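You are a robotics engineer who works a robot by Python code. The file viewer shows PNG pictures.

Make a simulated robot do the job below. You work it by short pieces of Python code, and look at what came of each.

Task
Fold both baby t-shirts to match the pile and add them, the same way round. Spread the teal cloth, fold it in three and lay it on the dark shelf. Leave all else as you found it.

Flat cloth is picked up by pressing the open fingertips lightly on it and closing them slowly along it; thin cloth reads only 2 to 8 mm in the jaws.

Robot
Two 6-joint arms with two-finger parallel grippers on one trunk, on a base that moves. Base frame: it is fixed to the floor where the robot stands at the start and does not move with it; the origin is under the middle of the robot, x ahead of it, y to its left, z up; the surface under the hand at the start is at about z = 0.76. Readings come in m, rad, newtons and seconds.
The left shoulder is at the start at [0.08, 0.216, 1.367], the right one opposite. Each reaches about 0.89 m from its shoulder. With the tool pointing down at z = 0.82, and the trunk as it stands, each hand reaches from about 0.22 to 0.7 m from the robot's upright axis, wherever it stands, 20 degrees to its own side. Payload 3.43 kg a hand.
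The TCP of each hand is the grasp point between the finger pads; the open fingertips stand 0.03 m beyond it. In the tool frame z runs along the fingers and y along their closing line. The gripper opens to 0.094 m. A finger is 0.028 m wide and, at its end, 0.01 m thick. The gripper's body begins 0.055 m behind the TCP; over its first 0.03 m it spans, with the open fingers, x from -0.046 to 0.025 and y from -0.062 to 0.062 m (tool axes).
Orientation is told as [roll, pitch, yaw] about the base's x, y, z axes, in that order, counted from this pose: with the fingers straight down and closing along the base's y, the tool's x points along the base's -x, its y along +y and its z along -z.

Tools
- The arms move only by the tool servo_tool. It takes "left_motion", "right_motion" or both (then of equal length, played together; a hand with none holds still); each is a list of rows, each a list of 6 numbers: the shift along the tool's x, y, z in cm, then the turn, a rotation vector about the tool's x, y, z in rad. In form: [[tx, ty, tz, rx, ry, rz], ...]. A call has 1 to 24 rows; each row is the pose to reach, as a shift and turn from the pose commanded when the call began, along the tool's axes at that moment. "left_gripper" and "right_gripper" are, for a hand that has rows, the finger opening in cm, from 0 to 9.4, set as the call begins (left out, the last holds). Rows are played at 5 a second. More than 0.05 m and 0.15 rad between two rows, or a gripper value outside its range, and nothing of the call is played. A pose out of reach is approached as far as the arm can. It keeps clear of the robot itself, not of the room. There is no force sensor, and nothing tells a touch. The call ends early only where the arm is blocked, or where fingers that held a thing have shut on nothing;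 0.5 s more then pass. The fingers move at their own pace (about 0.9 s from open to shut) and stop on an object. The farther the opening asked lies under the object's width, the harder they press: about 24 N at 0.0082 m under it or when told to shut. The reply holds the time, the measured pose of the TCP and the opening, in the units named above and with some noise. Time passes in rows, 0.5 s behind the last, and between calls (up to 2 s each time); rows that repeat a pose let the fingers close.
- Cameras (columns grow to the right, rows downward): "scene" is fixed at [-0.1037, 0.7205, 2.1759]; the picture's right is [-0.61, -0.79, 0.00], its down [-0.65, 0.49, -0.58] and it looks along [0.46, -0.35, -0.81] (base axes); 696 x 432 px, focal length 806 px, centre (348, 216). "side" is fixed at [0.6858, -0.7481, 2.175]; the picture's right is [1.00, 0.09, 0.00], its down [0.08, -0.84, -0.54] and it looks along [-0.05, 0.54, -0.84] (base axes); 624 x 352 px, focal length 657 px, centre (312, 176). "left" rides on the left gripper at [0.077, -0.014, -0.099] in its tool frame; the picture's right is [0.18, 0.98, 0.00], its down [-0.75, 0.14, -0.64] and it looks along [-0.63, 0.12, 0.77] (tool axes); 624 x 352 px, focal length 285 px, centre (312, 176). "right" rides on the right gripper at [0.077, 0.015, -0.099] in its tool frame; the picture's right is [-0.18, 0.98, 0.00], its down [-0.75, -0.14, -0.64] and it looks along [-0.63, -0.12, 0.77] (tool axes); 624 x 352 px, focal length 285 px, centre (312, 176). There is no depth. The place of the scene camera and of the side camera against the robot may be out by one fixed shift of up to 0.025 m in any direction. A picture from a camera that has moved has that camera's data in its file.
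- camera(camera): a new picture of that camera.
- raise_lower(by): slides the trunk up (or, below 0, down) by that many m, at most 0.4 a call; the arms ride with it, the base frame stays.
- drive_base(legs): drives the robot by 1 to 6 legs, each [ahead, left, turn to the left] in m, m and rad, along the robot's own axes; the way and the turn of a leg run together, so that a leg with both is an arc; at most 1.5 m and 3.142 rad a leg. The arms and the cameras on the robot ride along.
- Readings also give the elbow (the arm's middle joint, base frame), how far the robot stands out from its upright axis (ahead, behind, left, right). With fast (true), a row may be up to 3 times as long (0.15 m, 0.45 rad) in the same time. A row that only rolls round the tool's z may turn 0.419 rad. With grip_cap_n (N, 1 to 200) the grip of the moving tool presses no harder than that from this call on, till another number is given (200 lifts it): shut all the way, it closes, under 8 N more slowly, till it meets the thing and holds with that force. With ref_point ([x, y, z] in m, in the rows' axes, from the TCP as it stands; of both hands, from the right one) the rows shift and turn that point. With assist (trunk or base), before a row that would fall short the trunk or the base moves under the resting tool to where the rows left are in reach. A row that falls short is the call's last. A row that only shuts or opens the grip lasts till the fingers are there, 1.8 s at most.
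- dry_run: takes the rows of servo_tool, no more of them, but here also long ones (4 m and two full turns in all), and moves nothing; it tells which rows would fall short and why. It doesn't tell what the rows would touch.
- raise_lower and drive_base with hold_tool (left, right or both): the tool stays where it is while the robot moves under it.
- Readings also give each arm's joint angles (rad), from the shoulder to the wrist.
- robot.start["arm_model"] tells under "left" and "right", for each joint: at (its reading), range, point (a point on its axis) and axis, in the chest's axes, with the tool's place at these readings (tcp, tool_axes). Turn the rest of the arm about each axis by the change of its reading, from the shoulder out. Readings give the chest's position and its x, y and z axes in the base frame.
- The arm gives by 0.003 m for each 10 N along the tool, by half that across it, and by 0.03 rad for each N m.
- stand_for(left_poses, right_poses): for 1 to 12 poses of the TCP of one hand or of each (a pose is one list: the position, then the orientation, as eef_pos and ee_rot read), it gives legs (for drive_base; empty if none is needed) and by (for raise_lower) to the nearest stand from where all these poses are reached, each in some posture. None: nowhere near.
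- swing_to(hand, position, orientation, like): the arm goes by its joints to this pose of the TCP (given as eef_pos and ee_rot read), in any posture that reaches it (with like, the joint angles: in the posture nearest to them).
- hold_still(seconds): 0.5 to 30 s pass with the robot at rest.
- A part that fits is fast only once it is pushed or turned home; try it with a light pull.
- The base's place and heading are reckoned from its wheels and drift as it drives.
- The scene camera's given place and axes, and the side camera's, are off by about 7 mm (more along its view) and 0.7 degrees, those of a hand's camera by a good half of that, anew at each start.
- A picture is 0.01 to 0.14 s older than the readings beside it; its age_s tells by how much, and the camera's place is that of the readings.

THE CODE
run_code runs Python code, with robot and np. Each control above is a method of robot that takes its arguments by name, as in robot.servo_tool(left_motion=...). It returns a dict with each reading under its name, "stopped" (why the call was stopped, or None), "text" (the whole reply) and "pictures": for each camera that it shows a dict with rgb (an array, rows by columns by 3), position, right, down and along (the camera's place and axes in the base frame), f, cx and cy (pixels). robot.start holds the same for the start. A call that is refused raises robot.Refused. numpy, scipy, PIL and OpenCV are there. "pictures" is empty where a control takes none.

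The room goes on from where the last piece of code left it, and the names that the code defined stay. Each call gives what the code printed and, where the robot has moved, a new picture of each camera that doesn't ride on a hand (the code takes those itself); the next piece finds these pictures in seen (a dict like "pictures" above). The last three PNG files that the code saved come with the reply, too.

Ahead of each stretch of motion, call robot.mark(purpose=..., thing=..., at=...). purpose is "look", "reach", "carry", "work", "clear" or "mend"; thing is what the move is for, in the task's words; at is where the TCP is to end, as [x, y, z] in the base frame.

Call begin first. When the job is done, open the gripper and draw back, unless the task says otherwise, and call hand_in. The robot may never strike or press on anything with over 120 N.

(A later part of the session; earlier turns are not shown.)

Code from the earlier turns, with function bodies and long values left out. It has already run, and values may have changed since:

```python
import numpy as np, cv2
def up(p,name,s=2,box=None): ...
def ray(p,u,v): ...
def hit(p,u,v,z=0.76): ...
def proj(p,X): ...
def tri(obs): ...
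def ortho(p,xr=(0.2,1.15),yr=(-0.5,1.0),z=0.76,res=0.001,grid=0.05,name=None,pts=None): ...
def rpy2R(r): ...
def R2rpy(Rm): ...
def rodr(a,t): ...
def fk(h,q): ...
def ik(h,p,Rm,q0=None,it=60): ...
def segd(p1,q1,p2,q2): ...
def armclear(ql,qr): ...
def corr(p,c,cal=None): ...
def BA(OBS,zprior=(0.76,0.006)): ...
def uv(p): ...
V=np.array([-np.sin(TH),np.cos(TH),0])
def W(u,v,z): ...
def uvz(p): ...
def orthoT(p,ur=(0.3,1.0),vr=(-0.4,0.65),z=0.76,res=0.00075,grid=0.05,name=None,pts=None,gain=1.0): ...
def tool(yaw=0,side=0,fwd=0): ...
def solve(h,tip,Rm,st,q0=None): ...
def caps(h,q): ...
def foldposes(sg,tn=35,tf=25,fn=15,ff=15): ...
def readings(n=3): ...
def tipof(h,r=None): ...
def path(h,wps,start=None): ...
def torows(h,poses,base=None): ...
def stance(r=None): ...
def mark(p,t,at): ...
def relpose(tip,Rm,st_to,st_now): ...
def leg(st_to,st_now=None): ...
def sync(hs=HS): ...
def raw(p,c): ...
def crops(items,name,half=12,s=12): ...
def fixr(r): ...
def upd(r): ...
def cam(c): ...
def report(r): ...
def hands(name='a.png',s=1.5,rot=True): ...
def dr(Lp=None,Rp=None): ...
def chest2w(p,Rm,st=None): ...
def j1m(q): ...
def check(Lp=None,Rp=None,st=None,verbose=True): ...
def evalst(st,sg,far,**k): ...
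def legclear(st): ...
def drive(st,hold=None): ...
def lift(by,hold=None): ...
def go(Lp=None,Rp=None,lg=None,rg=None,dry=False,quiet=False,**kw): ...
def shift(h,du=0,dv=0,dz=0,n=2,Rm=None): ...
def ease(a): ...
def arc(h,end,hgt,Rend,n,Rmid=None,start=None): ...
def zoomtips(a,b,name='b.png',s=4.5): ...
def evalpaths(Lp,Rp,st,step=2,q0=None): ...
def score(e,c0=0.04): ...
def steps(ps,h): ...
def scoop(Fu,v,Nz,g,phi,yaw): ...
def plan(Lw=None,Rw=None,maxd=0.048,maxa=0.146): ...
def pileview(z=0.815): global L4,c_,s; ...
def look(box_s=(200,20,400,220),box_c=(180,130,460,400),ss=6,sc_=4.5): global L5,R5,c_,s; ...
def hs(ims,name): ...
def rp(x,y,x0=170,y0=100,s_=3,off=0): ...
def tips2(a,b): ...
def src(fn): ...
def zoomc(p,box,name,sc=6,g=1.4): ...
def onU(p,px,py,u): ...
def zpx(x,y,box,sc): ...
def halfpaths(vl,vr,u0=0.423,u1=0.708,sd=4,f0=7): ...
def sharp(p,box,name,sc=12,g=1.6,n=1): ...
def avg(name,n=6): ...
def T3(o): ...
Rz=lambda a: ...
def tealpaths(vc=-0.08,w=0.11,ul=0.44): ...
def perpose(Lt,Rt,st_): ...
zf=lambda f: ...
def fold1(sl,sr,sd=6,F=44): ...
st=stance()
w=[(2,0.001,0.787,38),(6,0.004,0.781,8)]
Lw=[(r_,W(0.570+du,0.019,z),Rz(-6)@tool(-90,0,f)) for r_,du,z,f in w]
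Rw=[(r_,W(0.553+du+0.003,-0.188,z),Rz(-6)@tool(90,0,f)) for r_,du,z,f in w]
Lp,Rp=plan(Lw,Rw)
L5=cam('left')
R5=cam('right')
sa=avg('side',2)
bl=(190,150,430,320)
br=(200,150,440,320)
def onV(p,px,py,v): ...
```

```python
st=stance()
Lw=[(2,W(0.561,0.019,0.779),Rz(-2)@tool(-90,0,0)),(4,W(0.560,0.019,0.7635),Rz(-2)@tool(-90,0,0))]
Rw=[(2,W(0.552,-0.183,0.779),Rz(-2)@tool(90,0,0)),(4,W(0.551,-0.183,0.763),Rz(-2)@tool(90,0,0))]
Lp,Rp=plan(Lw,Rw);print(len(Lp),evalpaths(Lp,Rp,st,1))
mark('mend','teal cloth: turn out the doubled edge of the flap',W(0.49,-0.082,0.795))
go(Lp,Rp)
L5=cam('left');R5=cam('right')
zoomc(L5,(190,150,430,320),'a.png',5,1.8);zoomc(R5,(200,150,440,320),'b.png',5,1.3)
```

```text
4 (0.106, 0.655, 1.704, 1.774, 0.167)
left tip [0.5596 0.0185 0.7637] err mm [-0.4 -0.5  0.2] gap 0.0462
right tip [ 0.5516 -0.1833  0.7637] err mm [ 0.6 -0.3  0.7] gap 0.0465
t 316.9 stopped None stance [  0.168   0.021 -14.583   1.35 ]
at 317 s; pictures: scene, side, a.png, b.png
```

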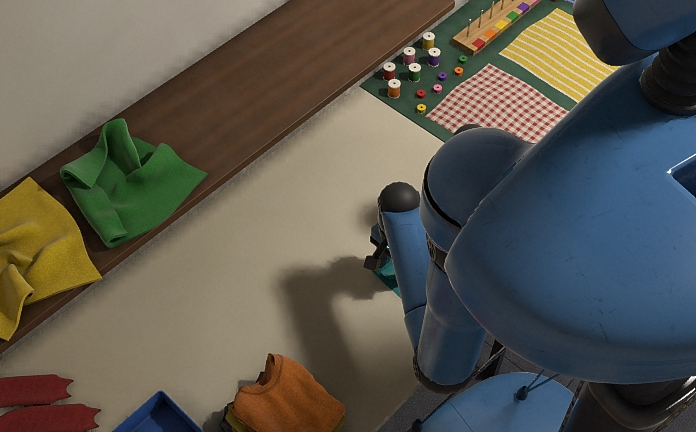

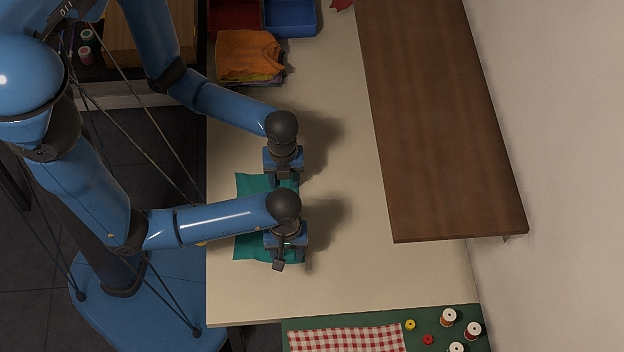

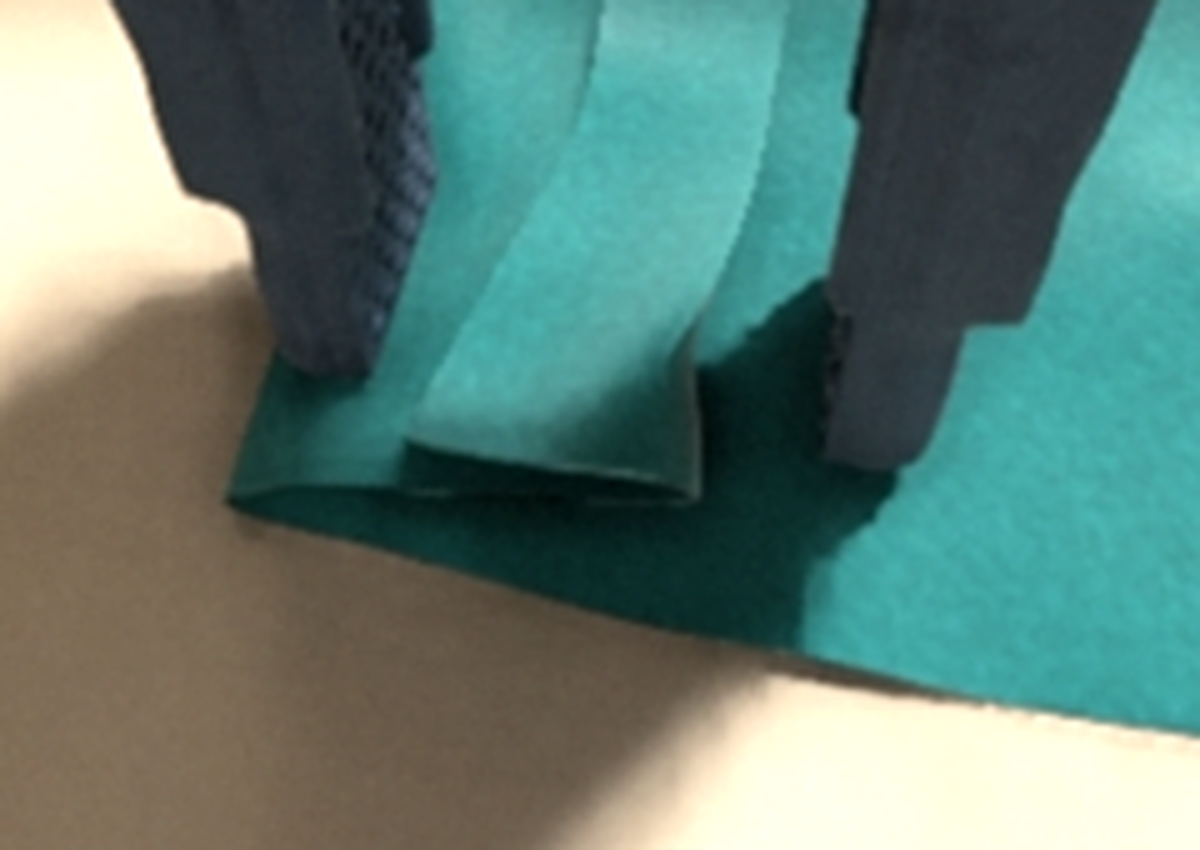

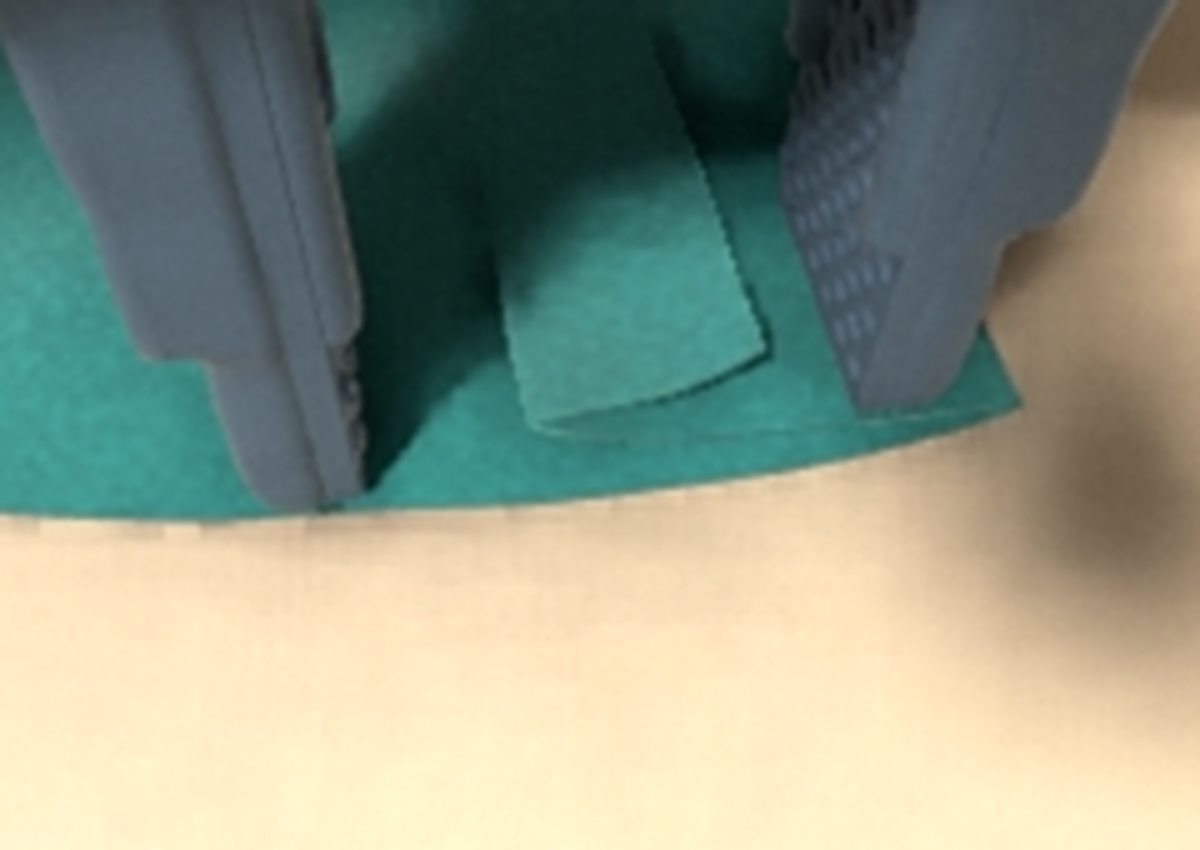

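```python
w=[(2,-0.009,0.7655),(4,-0.019,0.773),(6,-0.030,0.776)]
Lw=[(r_,W(0.560+du,0.019-0.1*du,z),Rz(-2)@tool(-90,0,0)) for r_,du,z in w]
Rw=[(r_,W(0.551+du*0.93,-0.183-0.1*du,z-0.001),Rz(-2)@tool(90,0,0)) for r_,du,z in w]
Lp,Rp=plan(Lw,Rw)
go(Lp,Rp)
L5=cam('left');R5=cam('right')
zoomc(L5,(190,120,430,320),'a.png',5,1.8);zoomc(R5,(200,120,440,320),'b.png',5,1.3)
```

```text
left tip [0.5295 0.0219 0.7757] err mm [-0.5 -0.1 -0.3] gap 0.0462
right tip [ 0.5233 -0.1804  0.7751] err mm [ 0.2 -0.4  0.1] gap 0.0465
t 318.6 stopped None stance [  0.168   0.021 -14.583   1.35 ]
at 319 s; pictures: scene, side, a.png, b.png
```

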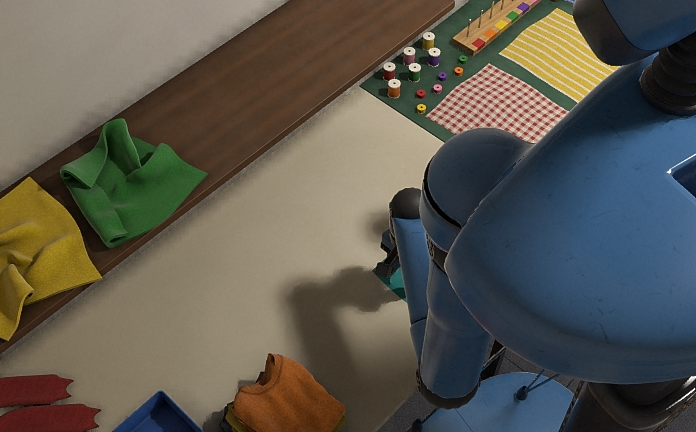

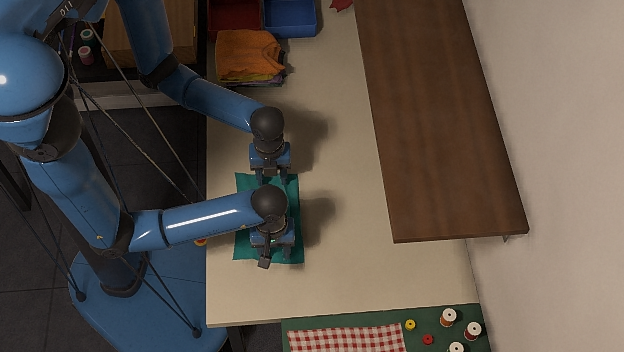

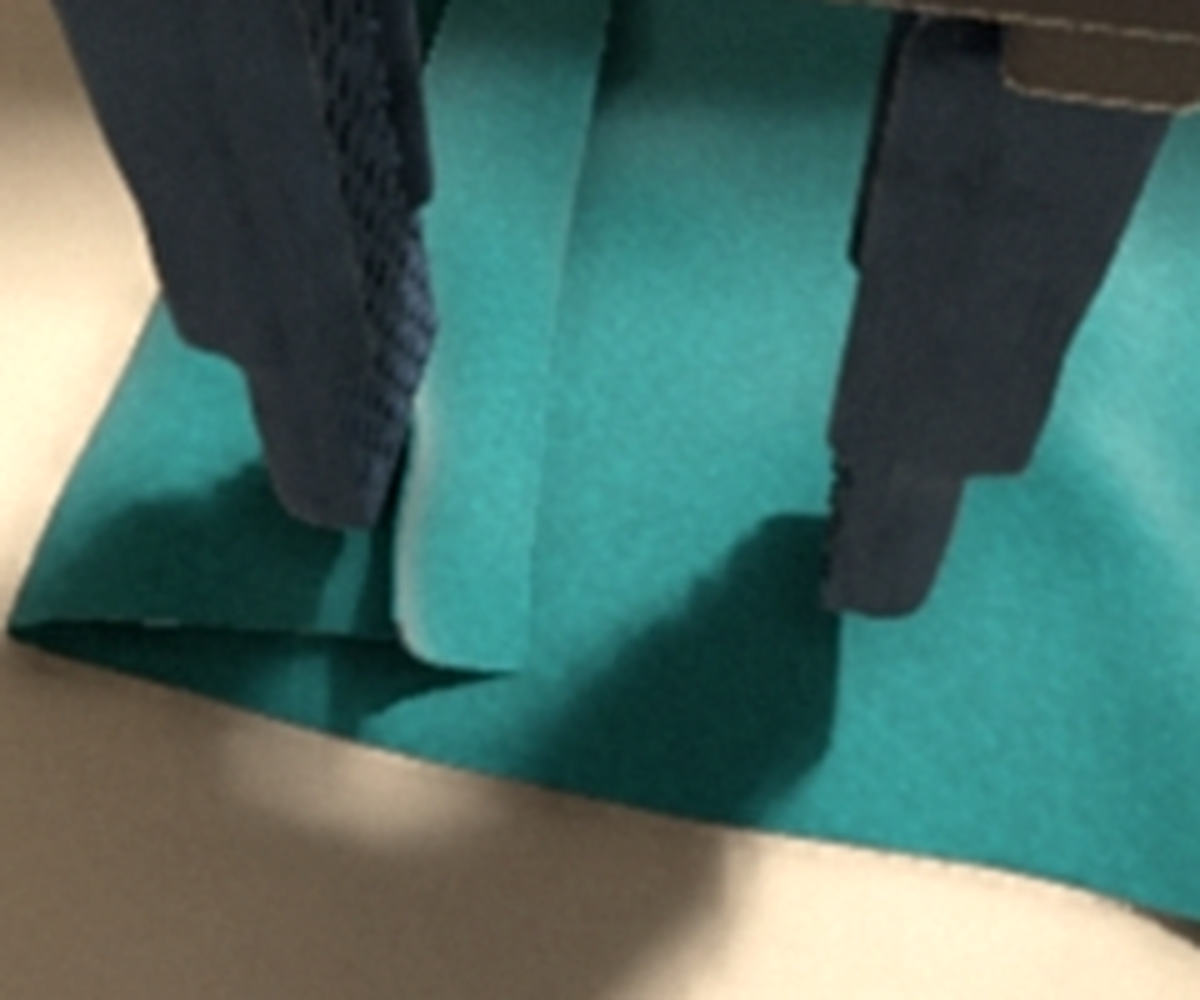

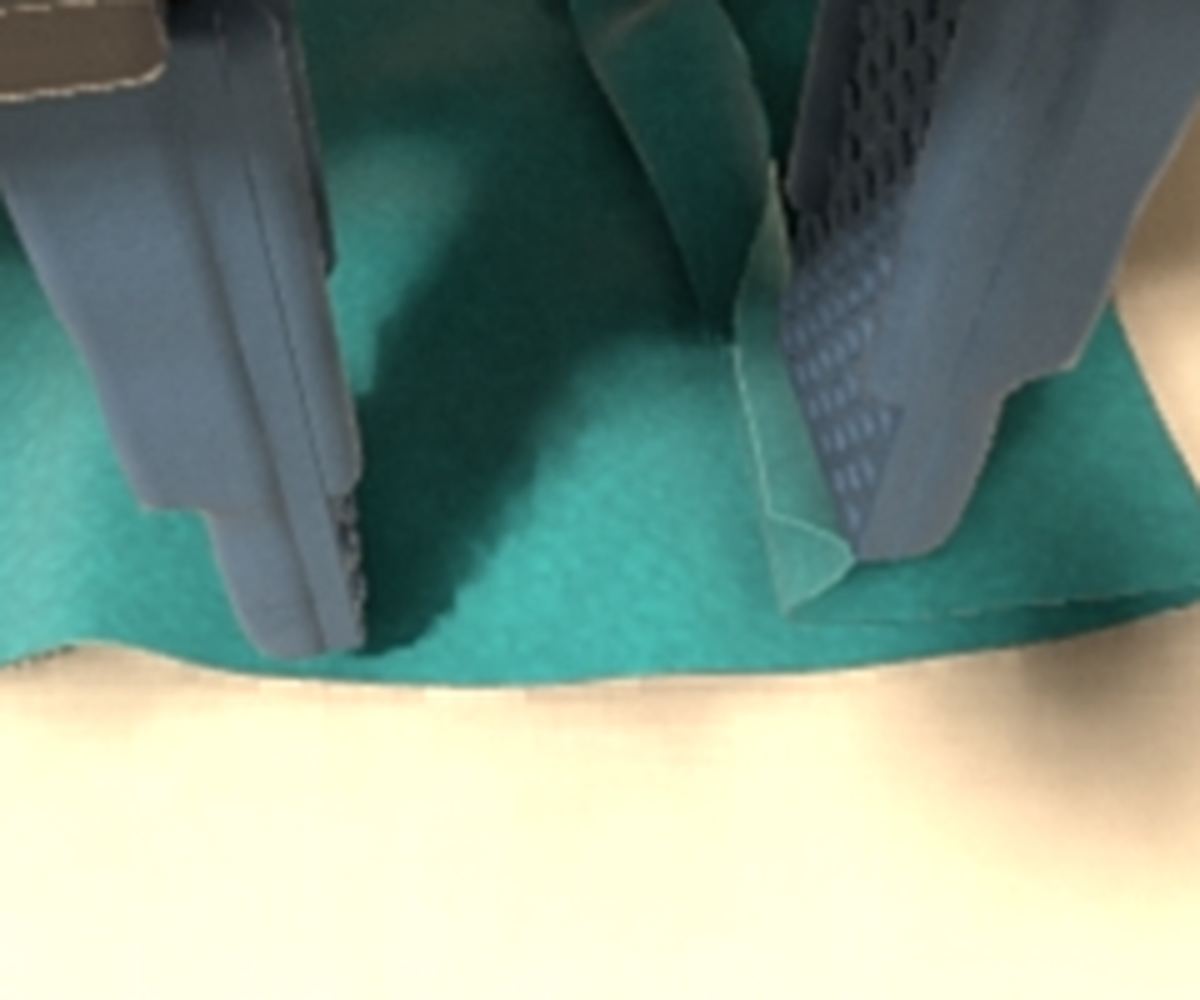

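```python
w=[(3,-0.016,0.774),(6,-0.031,0.767),(9,-0.046,0.7640)]
Lw=[(r_,W(0.530+du,0.022-0.1*du,z),Rz(-2)@tool(-90,0,0)) for r_,du,z in w]
Rw=[(r_,W(0.523+du*0.9,-0.180-0.1*du,z-0.0005),Rz(-2)@tool(90,0,0)) for r_,du,z in w]
Lp,Rp=plan(Lw,Rw)
go(Lp,Rp)
L5=cam('left');R5=cam('right');s=cam('side')
up(np.clip(np.vstack([L5['rgb'][::-1,::-1]*1.5,R5['rgb'][::-1,::-1]*1.2]),0,255).astype(np.uint8),'b.png',2)
hs([orthoT(s,ur=(0.35,0.75),vr=(-0.3,0.15),z=0.765,res=0.0005,gain=1.3)],'a.png')
```

```text
left tip [0.4832 0.0263 0.7642] err mm [-0.8 -0.3  0.2] gap 0.0462
right tip [ 0.482  -0.1761  0.7639] err mm [ 0.4 -0.7  0.4] gap 0.0465
t 320.8 stopped None stance [  0.168   0.021 -14.583   1.35 ]
at 321 s; pictures: scene, side, b.png, a.png
```

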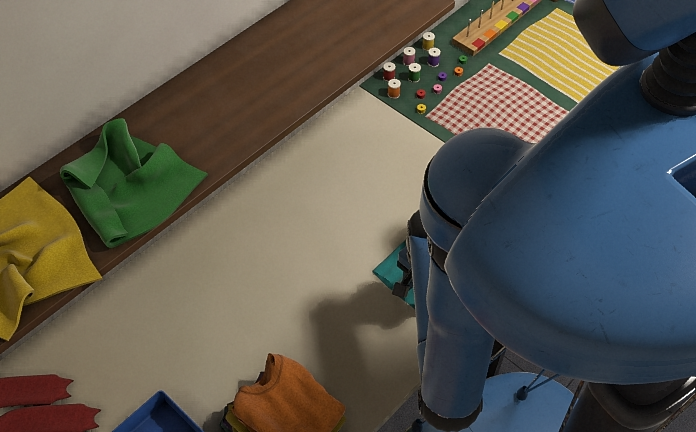

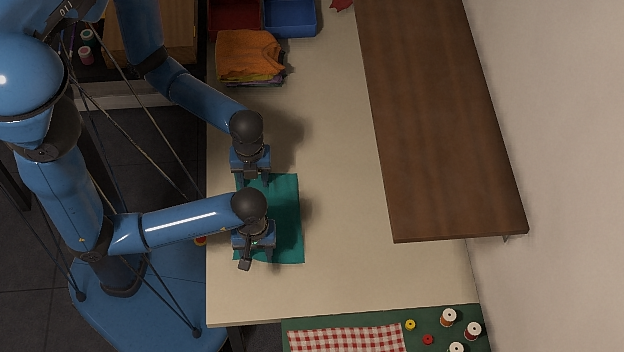

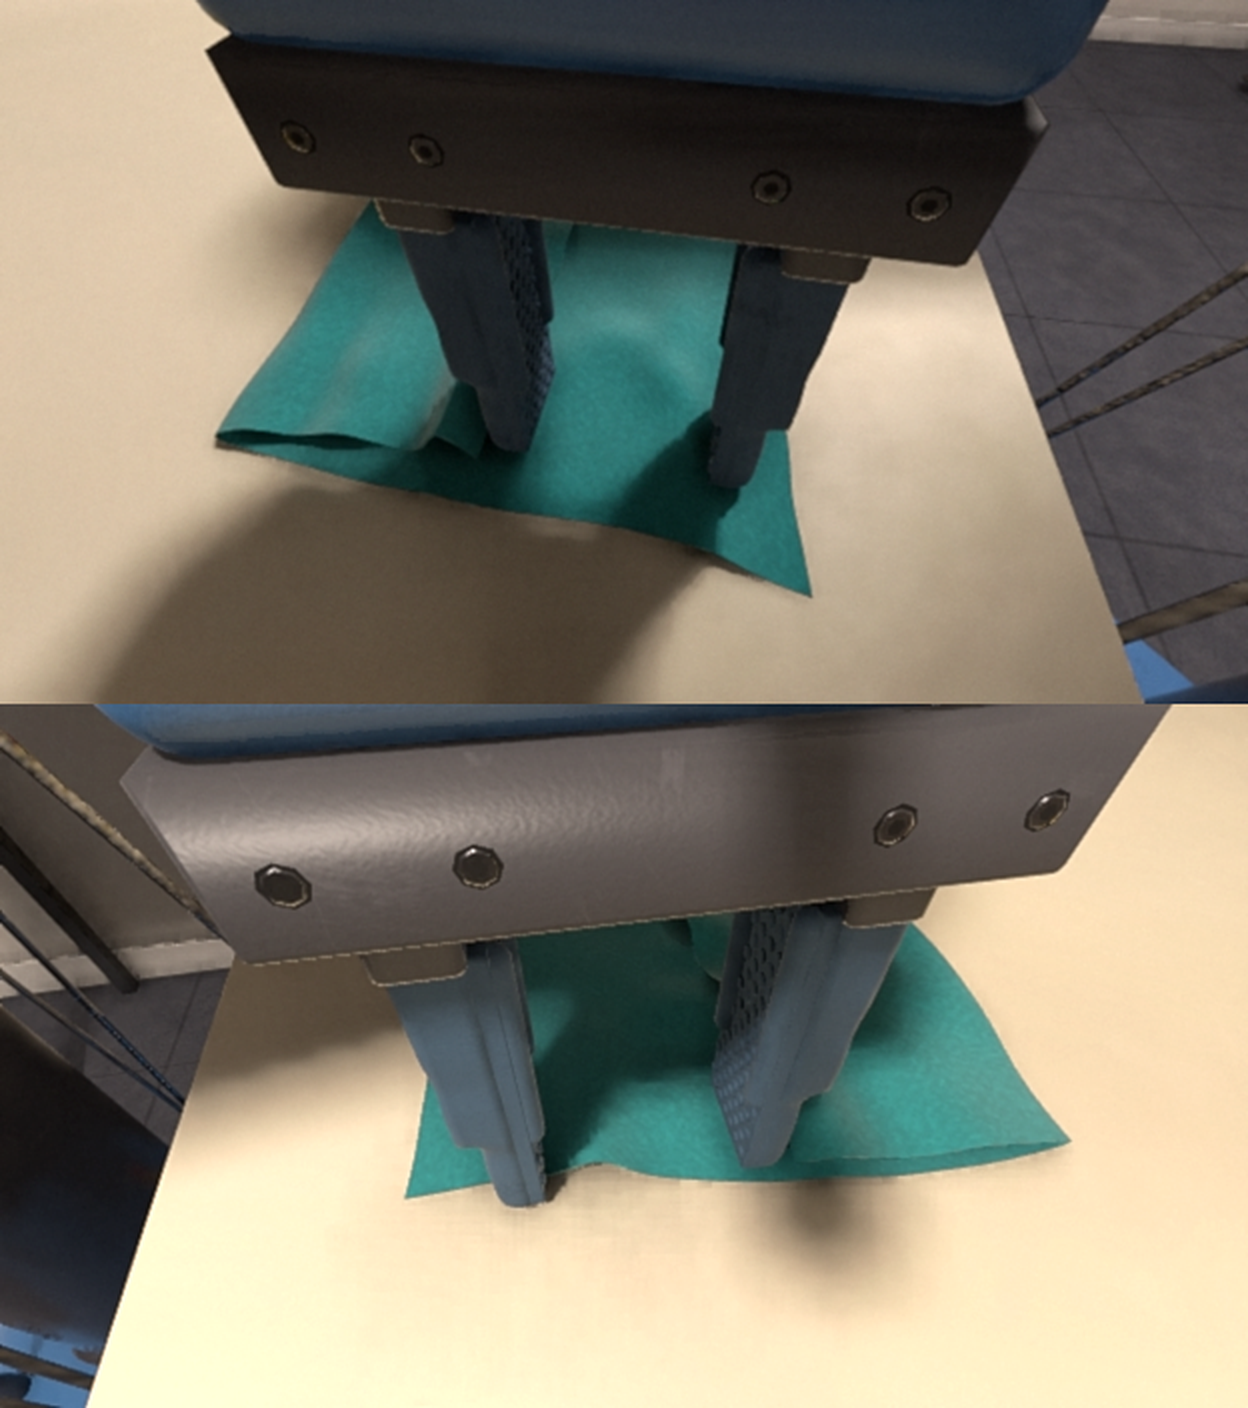

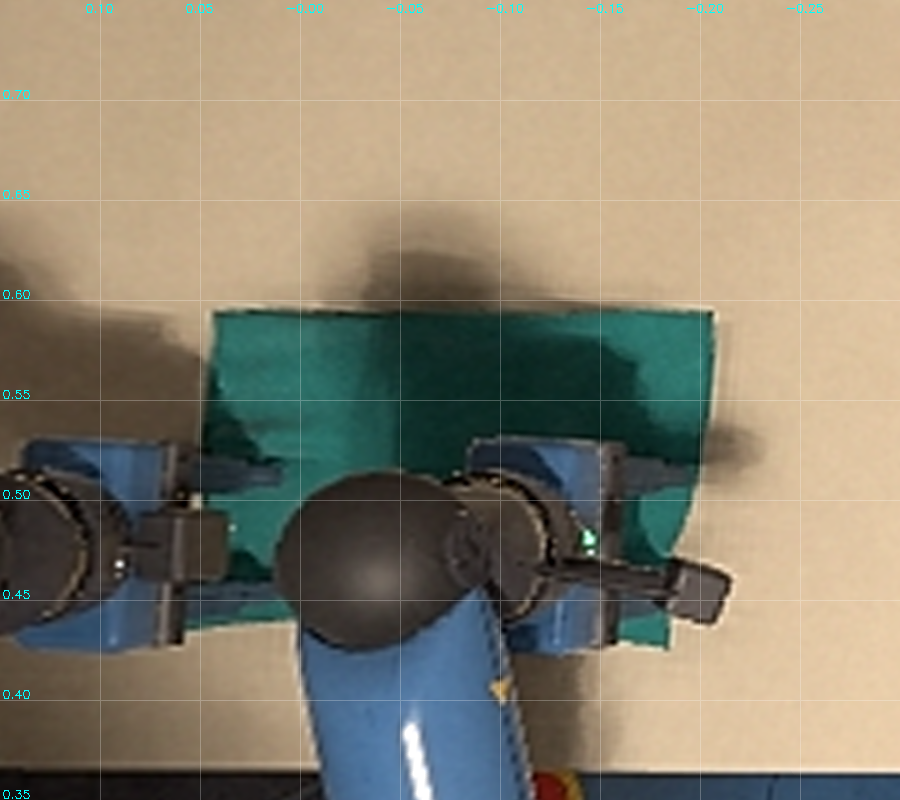

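```python
st=stance()
def fold2(a,b,F):
    w=[(3,0.10,0.79,0.36),(6,0.42,0.812,0.75),(9,0.92,0.801,0.97),(12,1,0.780,1)]
    L=path('left',[(r_,W(a[0]+0.070*q,a[1]-0.008*q,z),tool(-90,0,-F*k)) for r_,q,z,k in w],(W(*a,0.76),tool(-90,0,0)))
    R=path('right',[(r_,W(b[0]+0.072*q,b[1]-0.012*q,z),tool(90,0,-F*k)) for r_,q,z,k in w],(W(*b,0.76),tool(90,0,0)))
    return L,R
for zc in (1.35,1.40,1.45,1.50):
    for F in (25,35,42):
        La,Ra=fold2((0.4615,0.04),(0.4525,-0.166),F)
        print(zc,F,evalpaths(La,Ra,(st[0],st[1],st[2],zc),1))
kw=dict(ur=(0.38,0.62),z=0.762,res=0.0003,grid=0.02)
hs([orthoT(L5,gain=1.5,vr=(-0.08,0.08),**kw),orthoT(R5,gain=1.2,vr=(-0.23,-0.07),**kw)],'c.png')
```

```text
1.35 25 None
1.35 35 None
1.35 42 None
1.4 25 None
1.4 35 None
1.4 42 None
1.45 25 (0.11, 0.52, 1.017, 1.85, 0.116)
1.45 35 (0.11, 0.527, 0.627, 1.916, 0.107)
1.45 42 None
1.5 25 (0.11, 0.518, 0.658, 1.673, 0.116)
1.5 35 None
1.5 42 None
at 321 s; pictures: c.png
```

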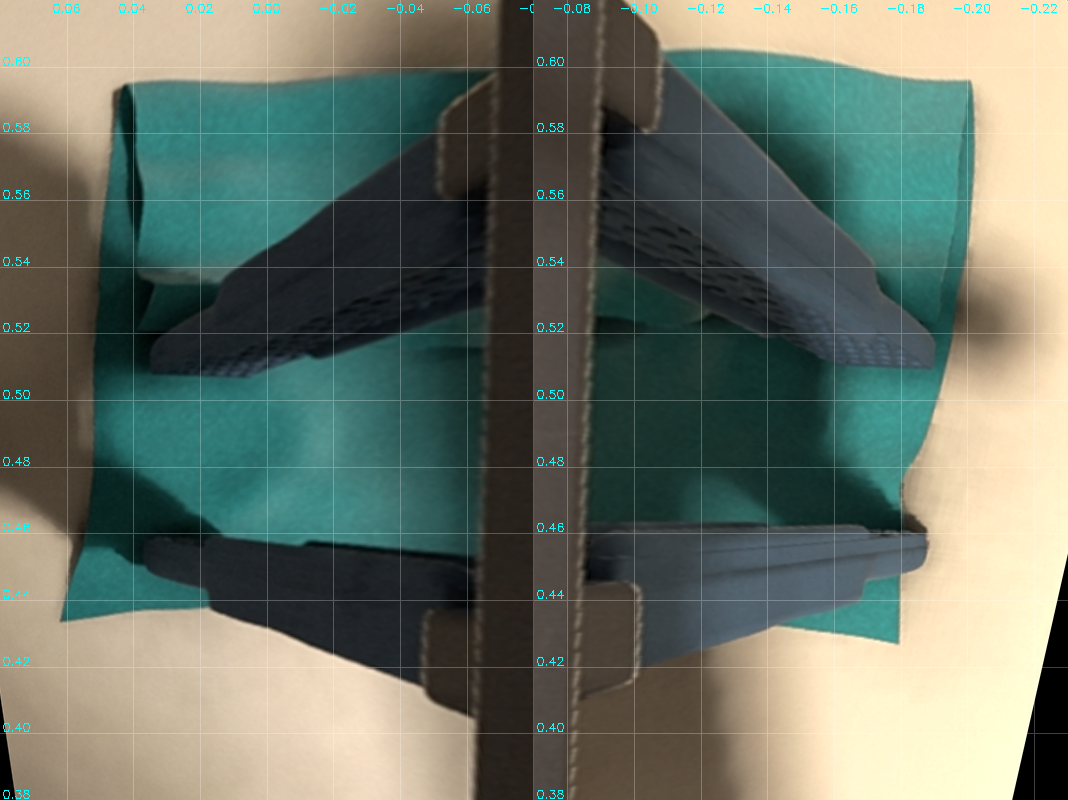

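```python
mark('reach','teal cloth: its near corners',W(0.457,-0.063,0.79))
lift(0.095)
L5=cam('left');R5=cam('right');s=cam('side')
kw=dict(ur=(0.38,0.64),z=0.762,res=0.0004,grid=0.02)
hs([orthoT(L5,gain=1.4,vr=(-0.16,0.1),**kw),orthoT(R5,gain=1.1,vr=(-0.24,0.02),**kw)],'c.png')
up(np.clip(np.vstack([L5['rgb'][::-1,::-1]*1.4,R5['rgb'][::-1,::-1]*1.1]),0,255).astype(np.uint8),'b.png',2)
```

```text
left tip [0.484  0.0263 0.8588] err mm [0. 0. 0.] gap 0.0462
right tip [ 0.482  -0.1758  0.8588] err mm [0. 0. 0.] gap 0.0465
t 322.5 stopped None stance [  0.168   0.021 -14.583   1.445]
at 323 s; pictures: scene, side, c.png, b.png
```

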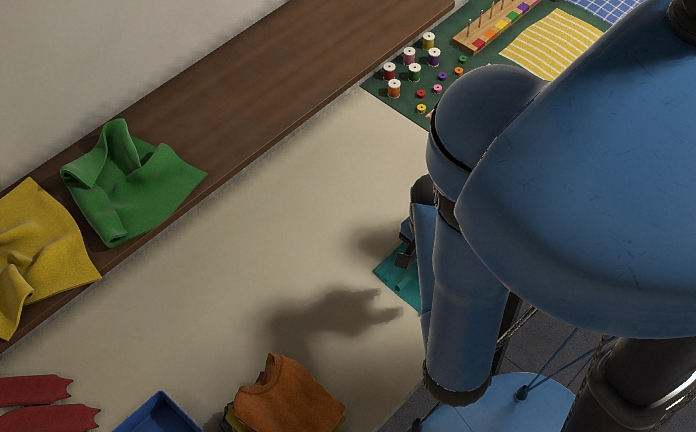

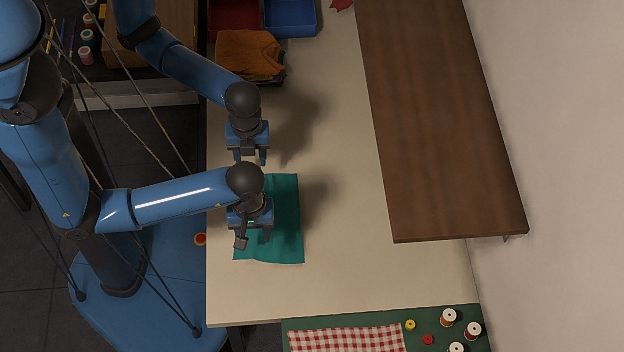

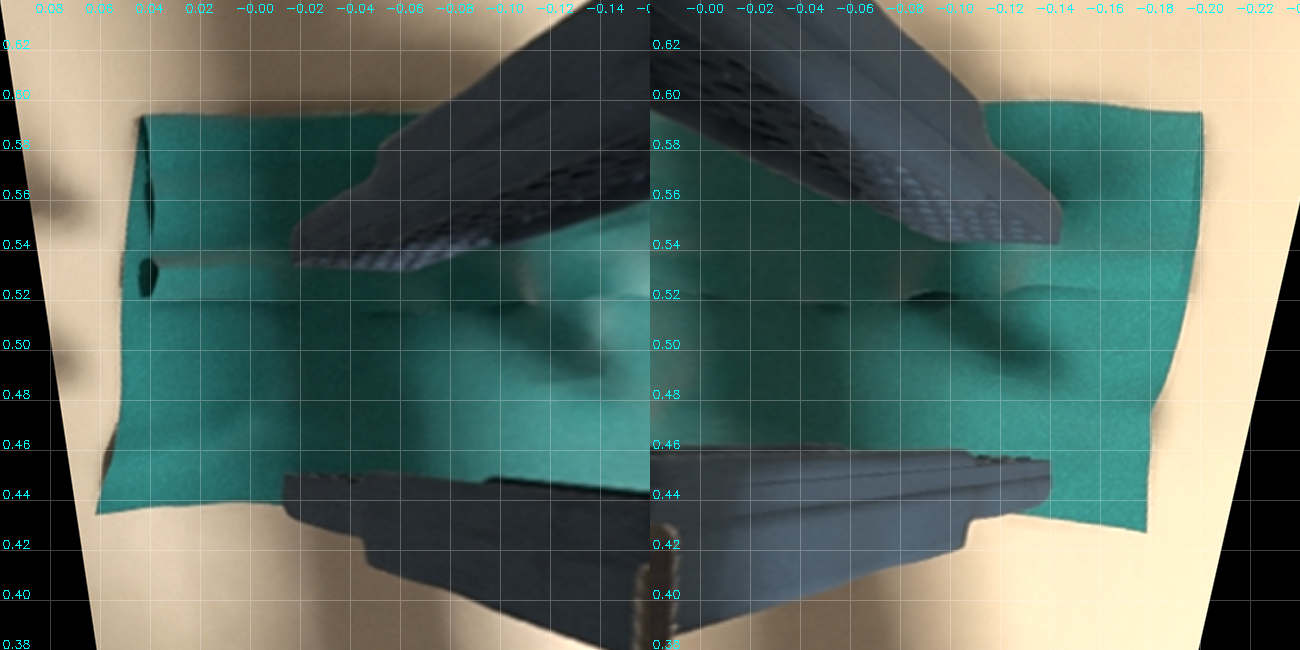

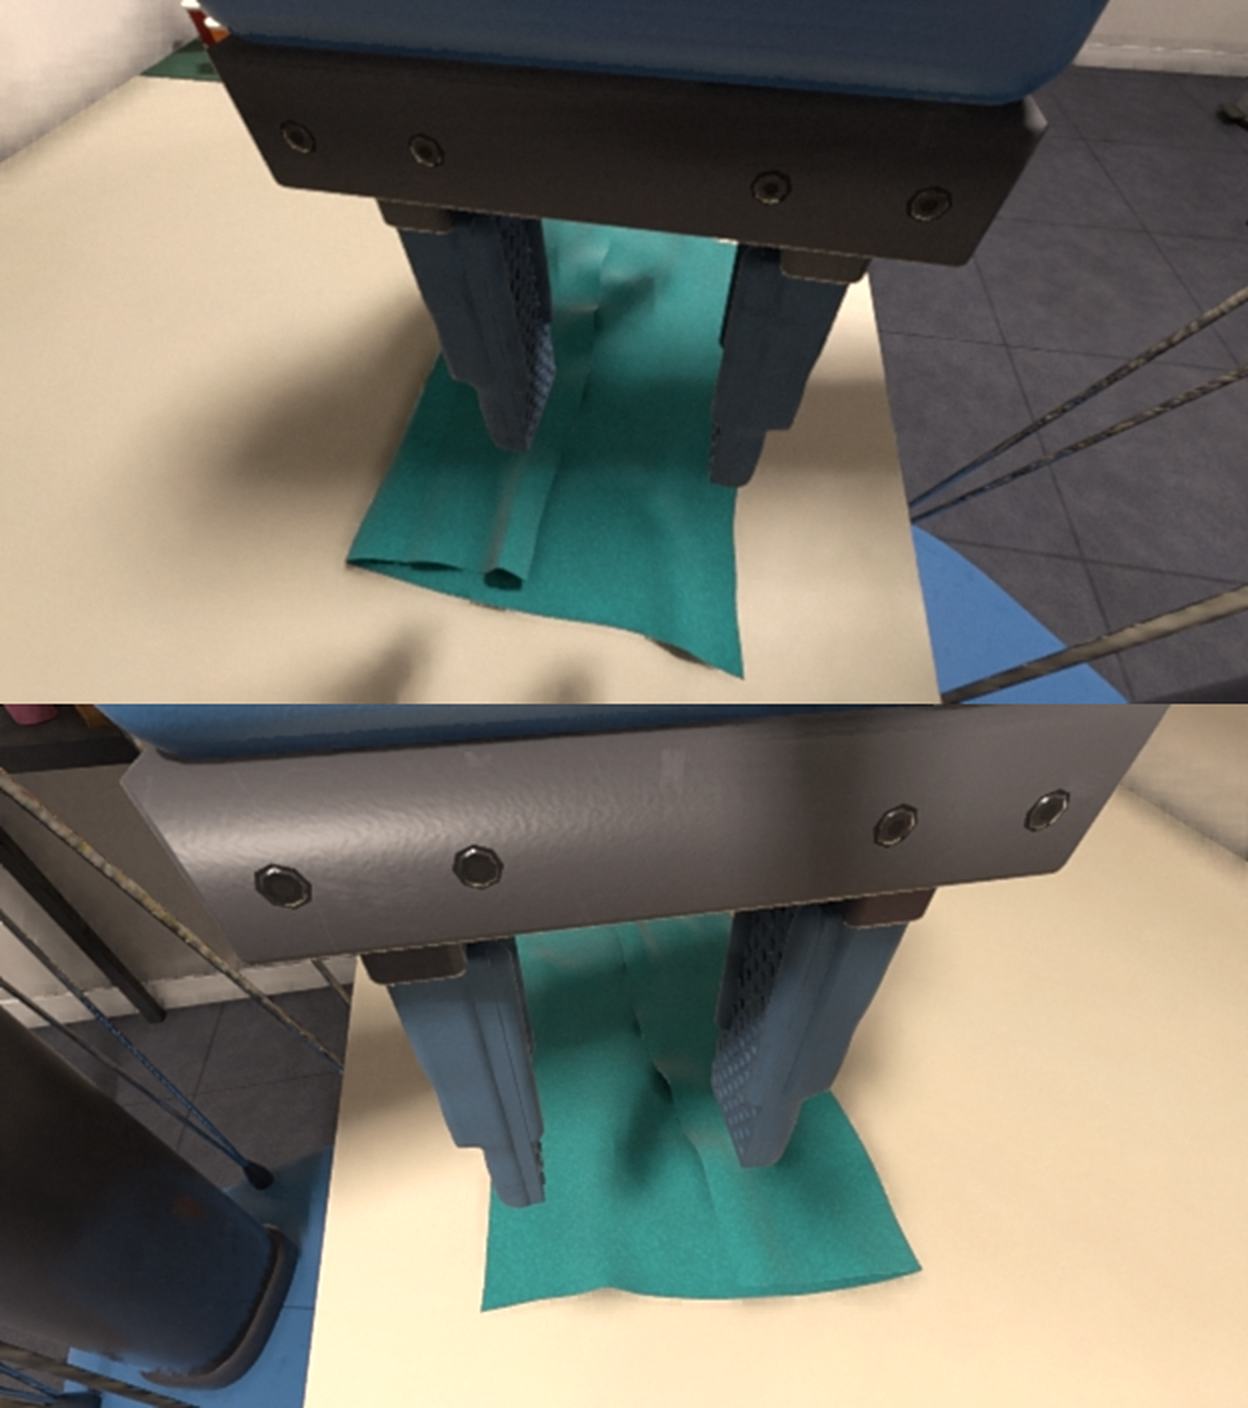

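```python
st=stance()
Lp,Rp=plan([(4,W(0.463,0.038,0.782),tool(-90,0,0)),(7,W(0.463,0.038,0.7583),tool(-90,0,0))],[(4,W(0.455,-0.163,0.782),tool(87,0,0)),(7,W(0.455,-0.163,0.7578),tool(87,0,0))])
print(len(Lp),evalpaths(Lp,Rp,st,1))
go(Lp,Rp,lg=3.3,rg=3.3)
go(shift('left',0,0,0,1),shift('right',0,0,0,1),lg=2.0,rg=2.0,quiet=True)
go(shift('left',0,0,0.0005,1),shift('right',0,0,0.0005,1),lg=0,rg=0)
L5=cam('left');R5=cam('right');s=cam('side')
up(np.clip(np.vstack([L5['rgb'][::-1,::-1]*1.4,R5['rgb'][::-1,::-1]*1.1]),0,255).astype(np.uint8),'b.png',2)
kw=dict(ur=(0.40,0.62),z=0.762,res=0.0003,grid=0.02)
hs([orthoT(L5,gain=1.4,vr=(-0.1,0.08),**kw),orthoT(R5,gain=1.1,vr=(-0.22,-0.04),**kw)],'c.png')
```

```text
7 (0.103, 0.495, 1.608, 1.692, 0.221)
left tip [0.4622 0.0382 0.7614] err mm [-0.8  0.2  3.1] gap 0.0333
right tip [ 0.4561 -0.1623  0.761 ] err mm [1.1 0.7 3.2] gap 0.0325
t 324.7 stopped None stance [  0.167   0.021 -14.577   1.445]
left tip [0.4621 0.0377 0.7614] err mm [-0.9 -0.3  2.6] gap 0.0022
right tip [ 0.4551 -0.1623  0.761 ] err mm [0.1 0.7 2.7] gap 0.0022
t 331.1 stopped None stance [  0.167   0.021 -14.583   1.445]
at 331 s; pictures: scene, side, b.png, c.png
```

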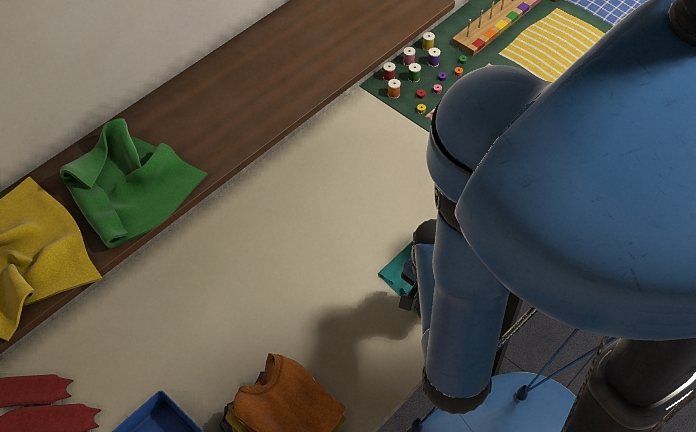

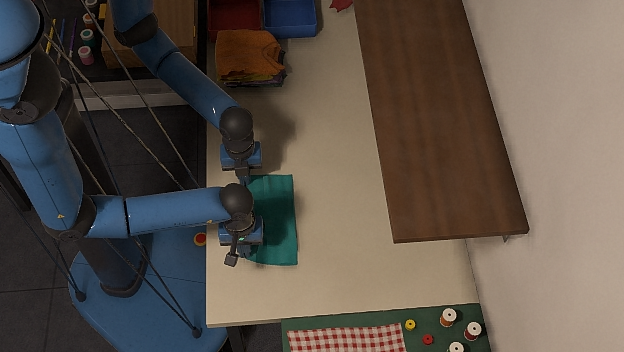

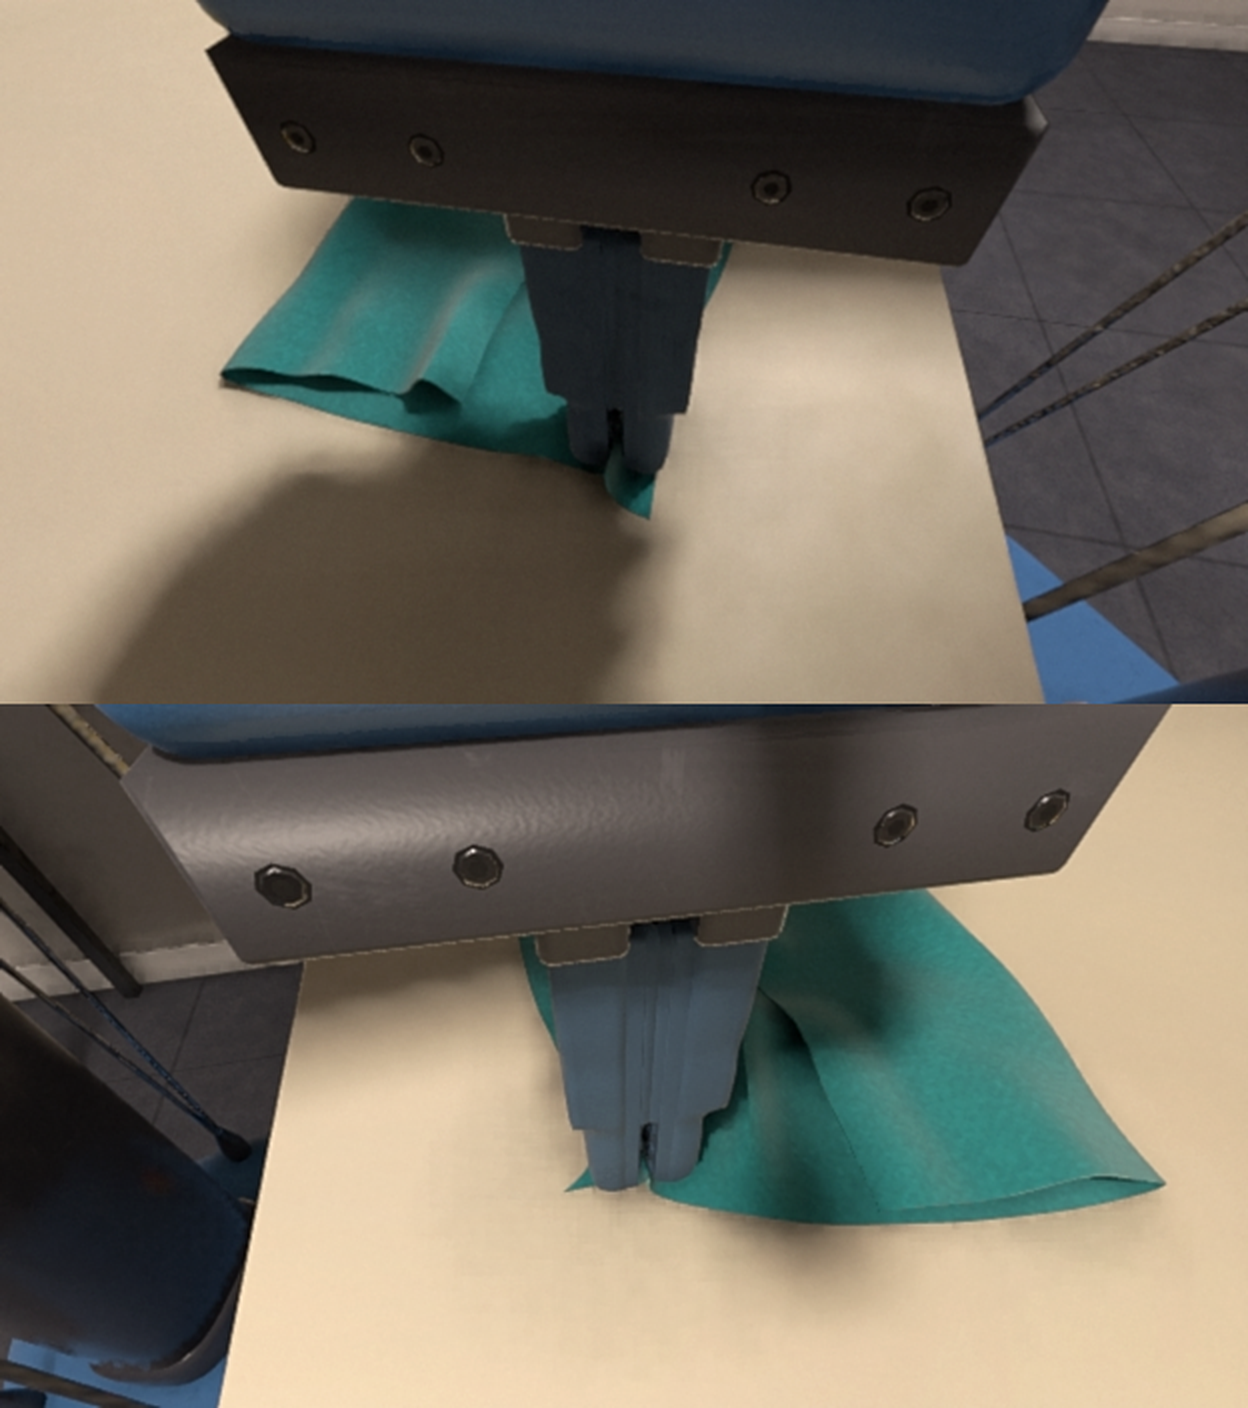

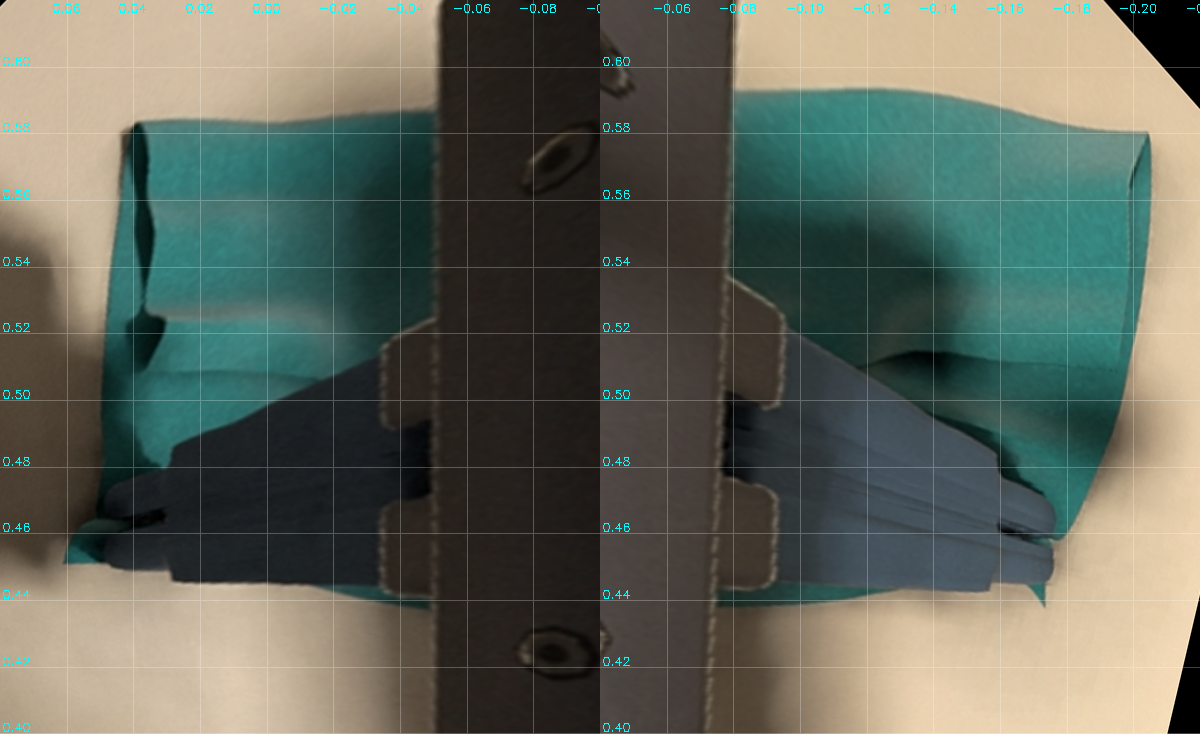

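```python
st=stance()
w=[(3,0.10,0.79,0.40),(6,0.42,0.812,0.8),(9,0.92,0.802,0.97),(12,1,0.781,1)]
Lw=[(r_,W(0.463+0.072*a,0.038-0.007*a,z),tool(-90,0,-36*k)) for r_,a,z,k in w]
Rw=[(r_,W(0.455+0.086*a,-0.163-0.013*a,z),tool(87+2*k,0,-36*k)) for r_,a,z,k in w]
Lp,Rp=plan(Lw,Rw);print(len(Lp),evalpaths(Lp,Rp,st,1))
mark('work','teal cloth: fold the near third over',W(0.555,-0.072,0.805))
go(Lp,Rp)
L5=cam('left');R5=cam('right');s=cam('side')
zoomc(L5,(190,150,430,320),'a.png',5,1.8);zoomc(R5,(200,150,440,320),'b.png',5,1.3)
hs([orthoT(s,ur=(0.35,0.75),vr=(-0.3,0.15),z=0.765,res=0.0005,gain=1.3)],'c.png')
```

```text
12 (0.103, 0.507, 0.354, 1.937, 0.102)
left tip [0.535  0.0304 0.7814] err mm [ 0.  -0.6  0.4] gap 0.0022
right tip [ 0.5418 -0.1752  0.7813] err mm [0.8 0.8 0.3] gap 0.0022
t 333.8 stopped None stance [  0.169   0.021 -14.583   1.445]
at 334 s; pictures: scene, side, a.png, b.png, c.png
```

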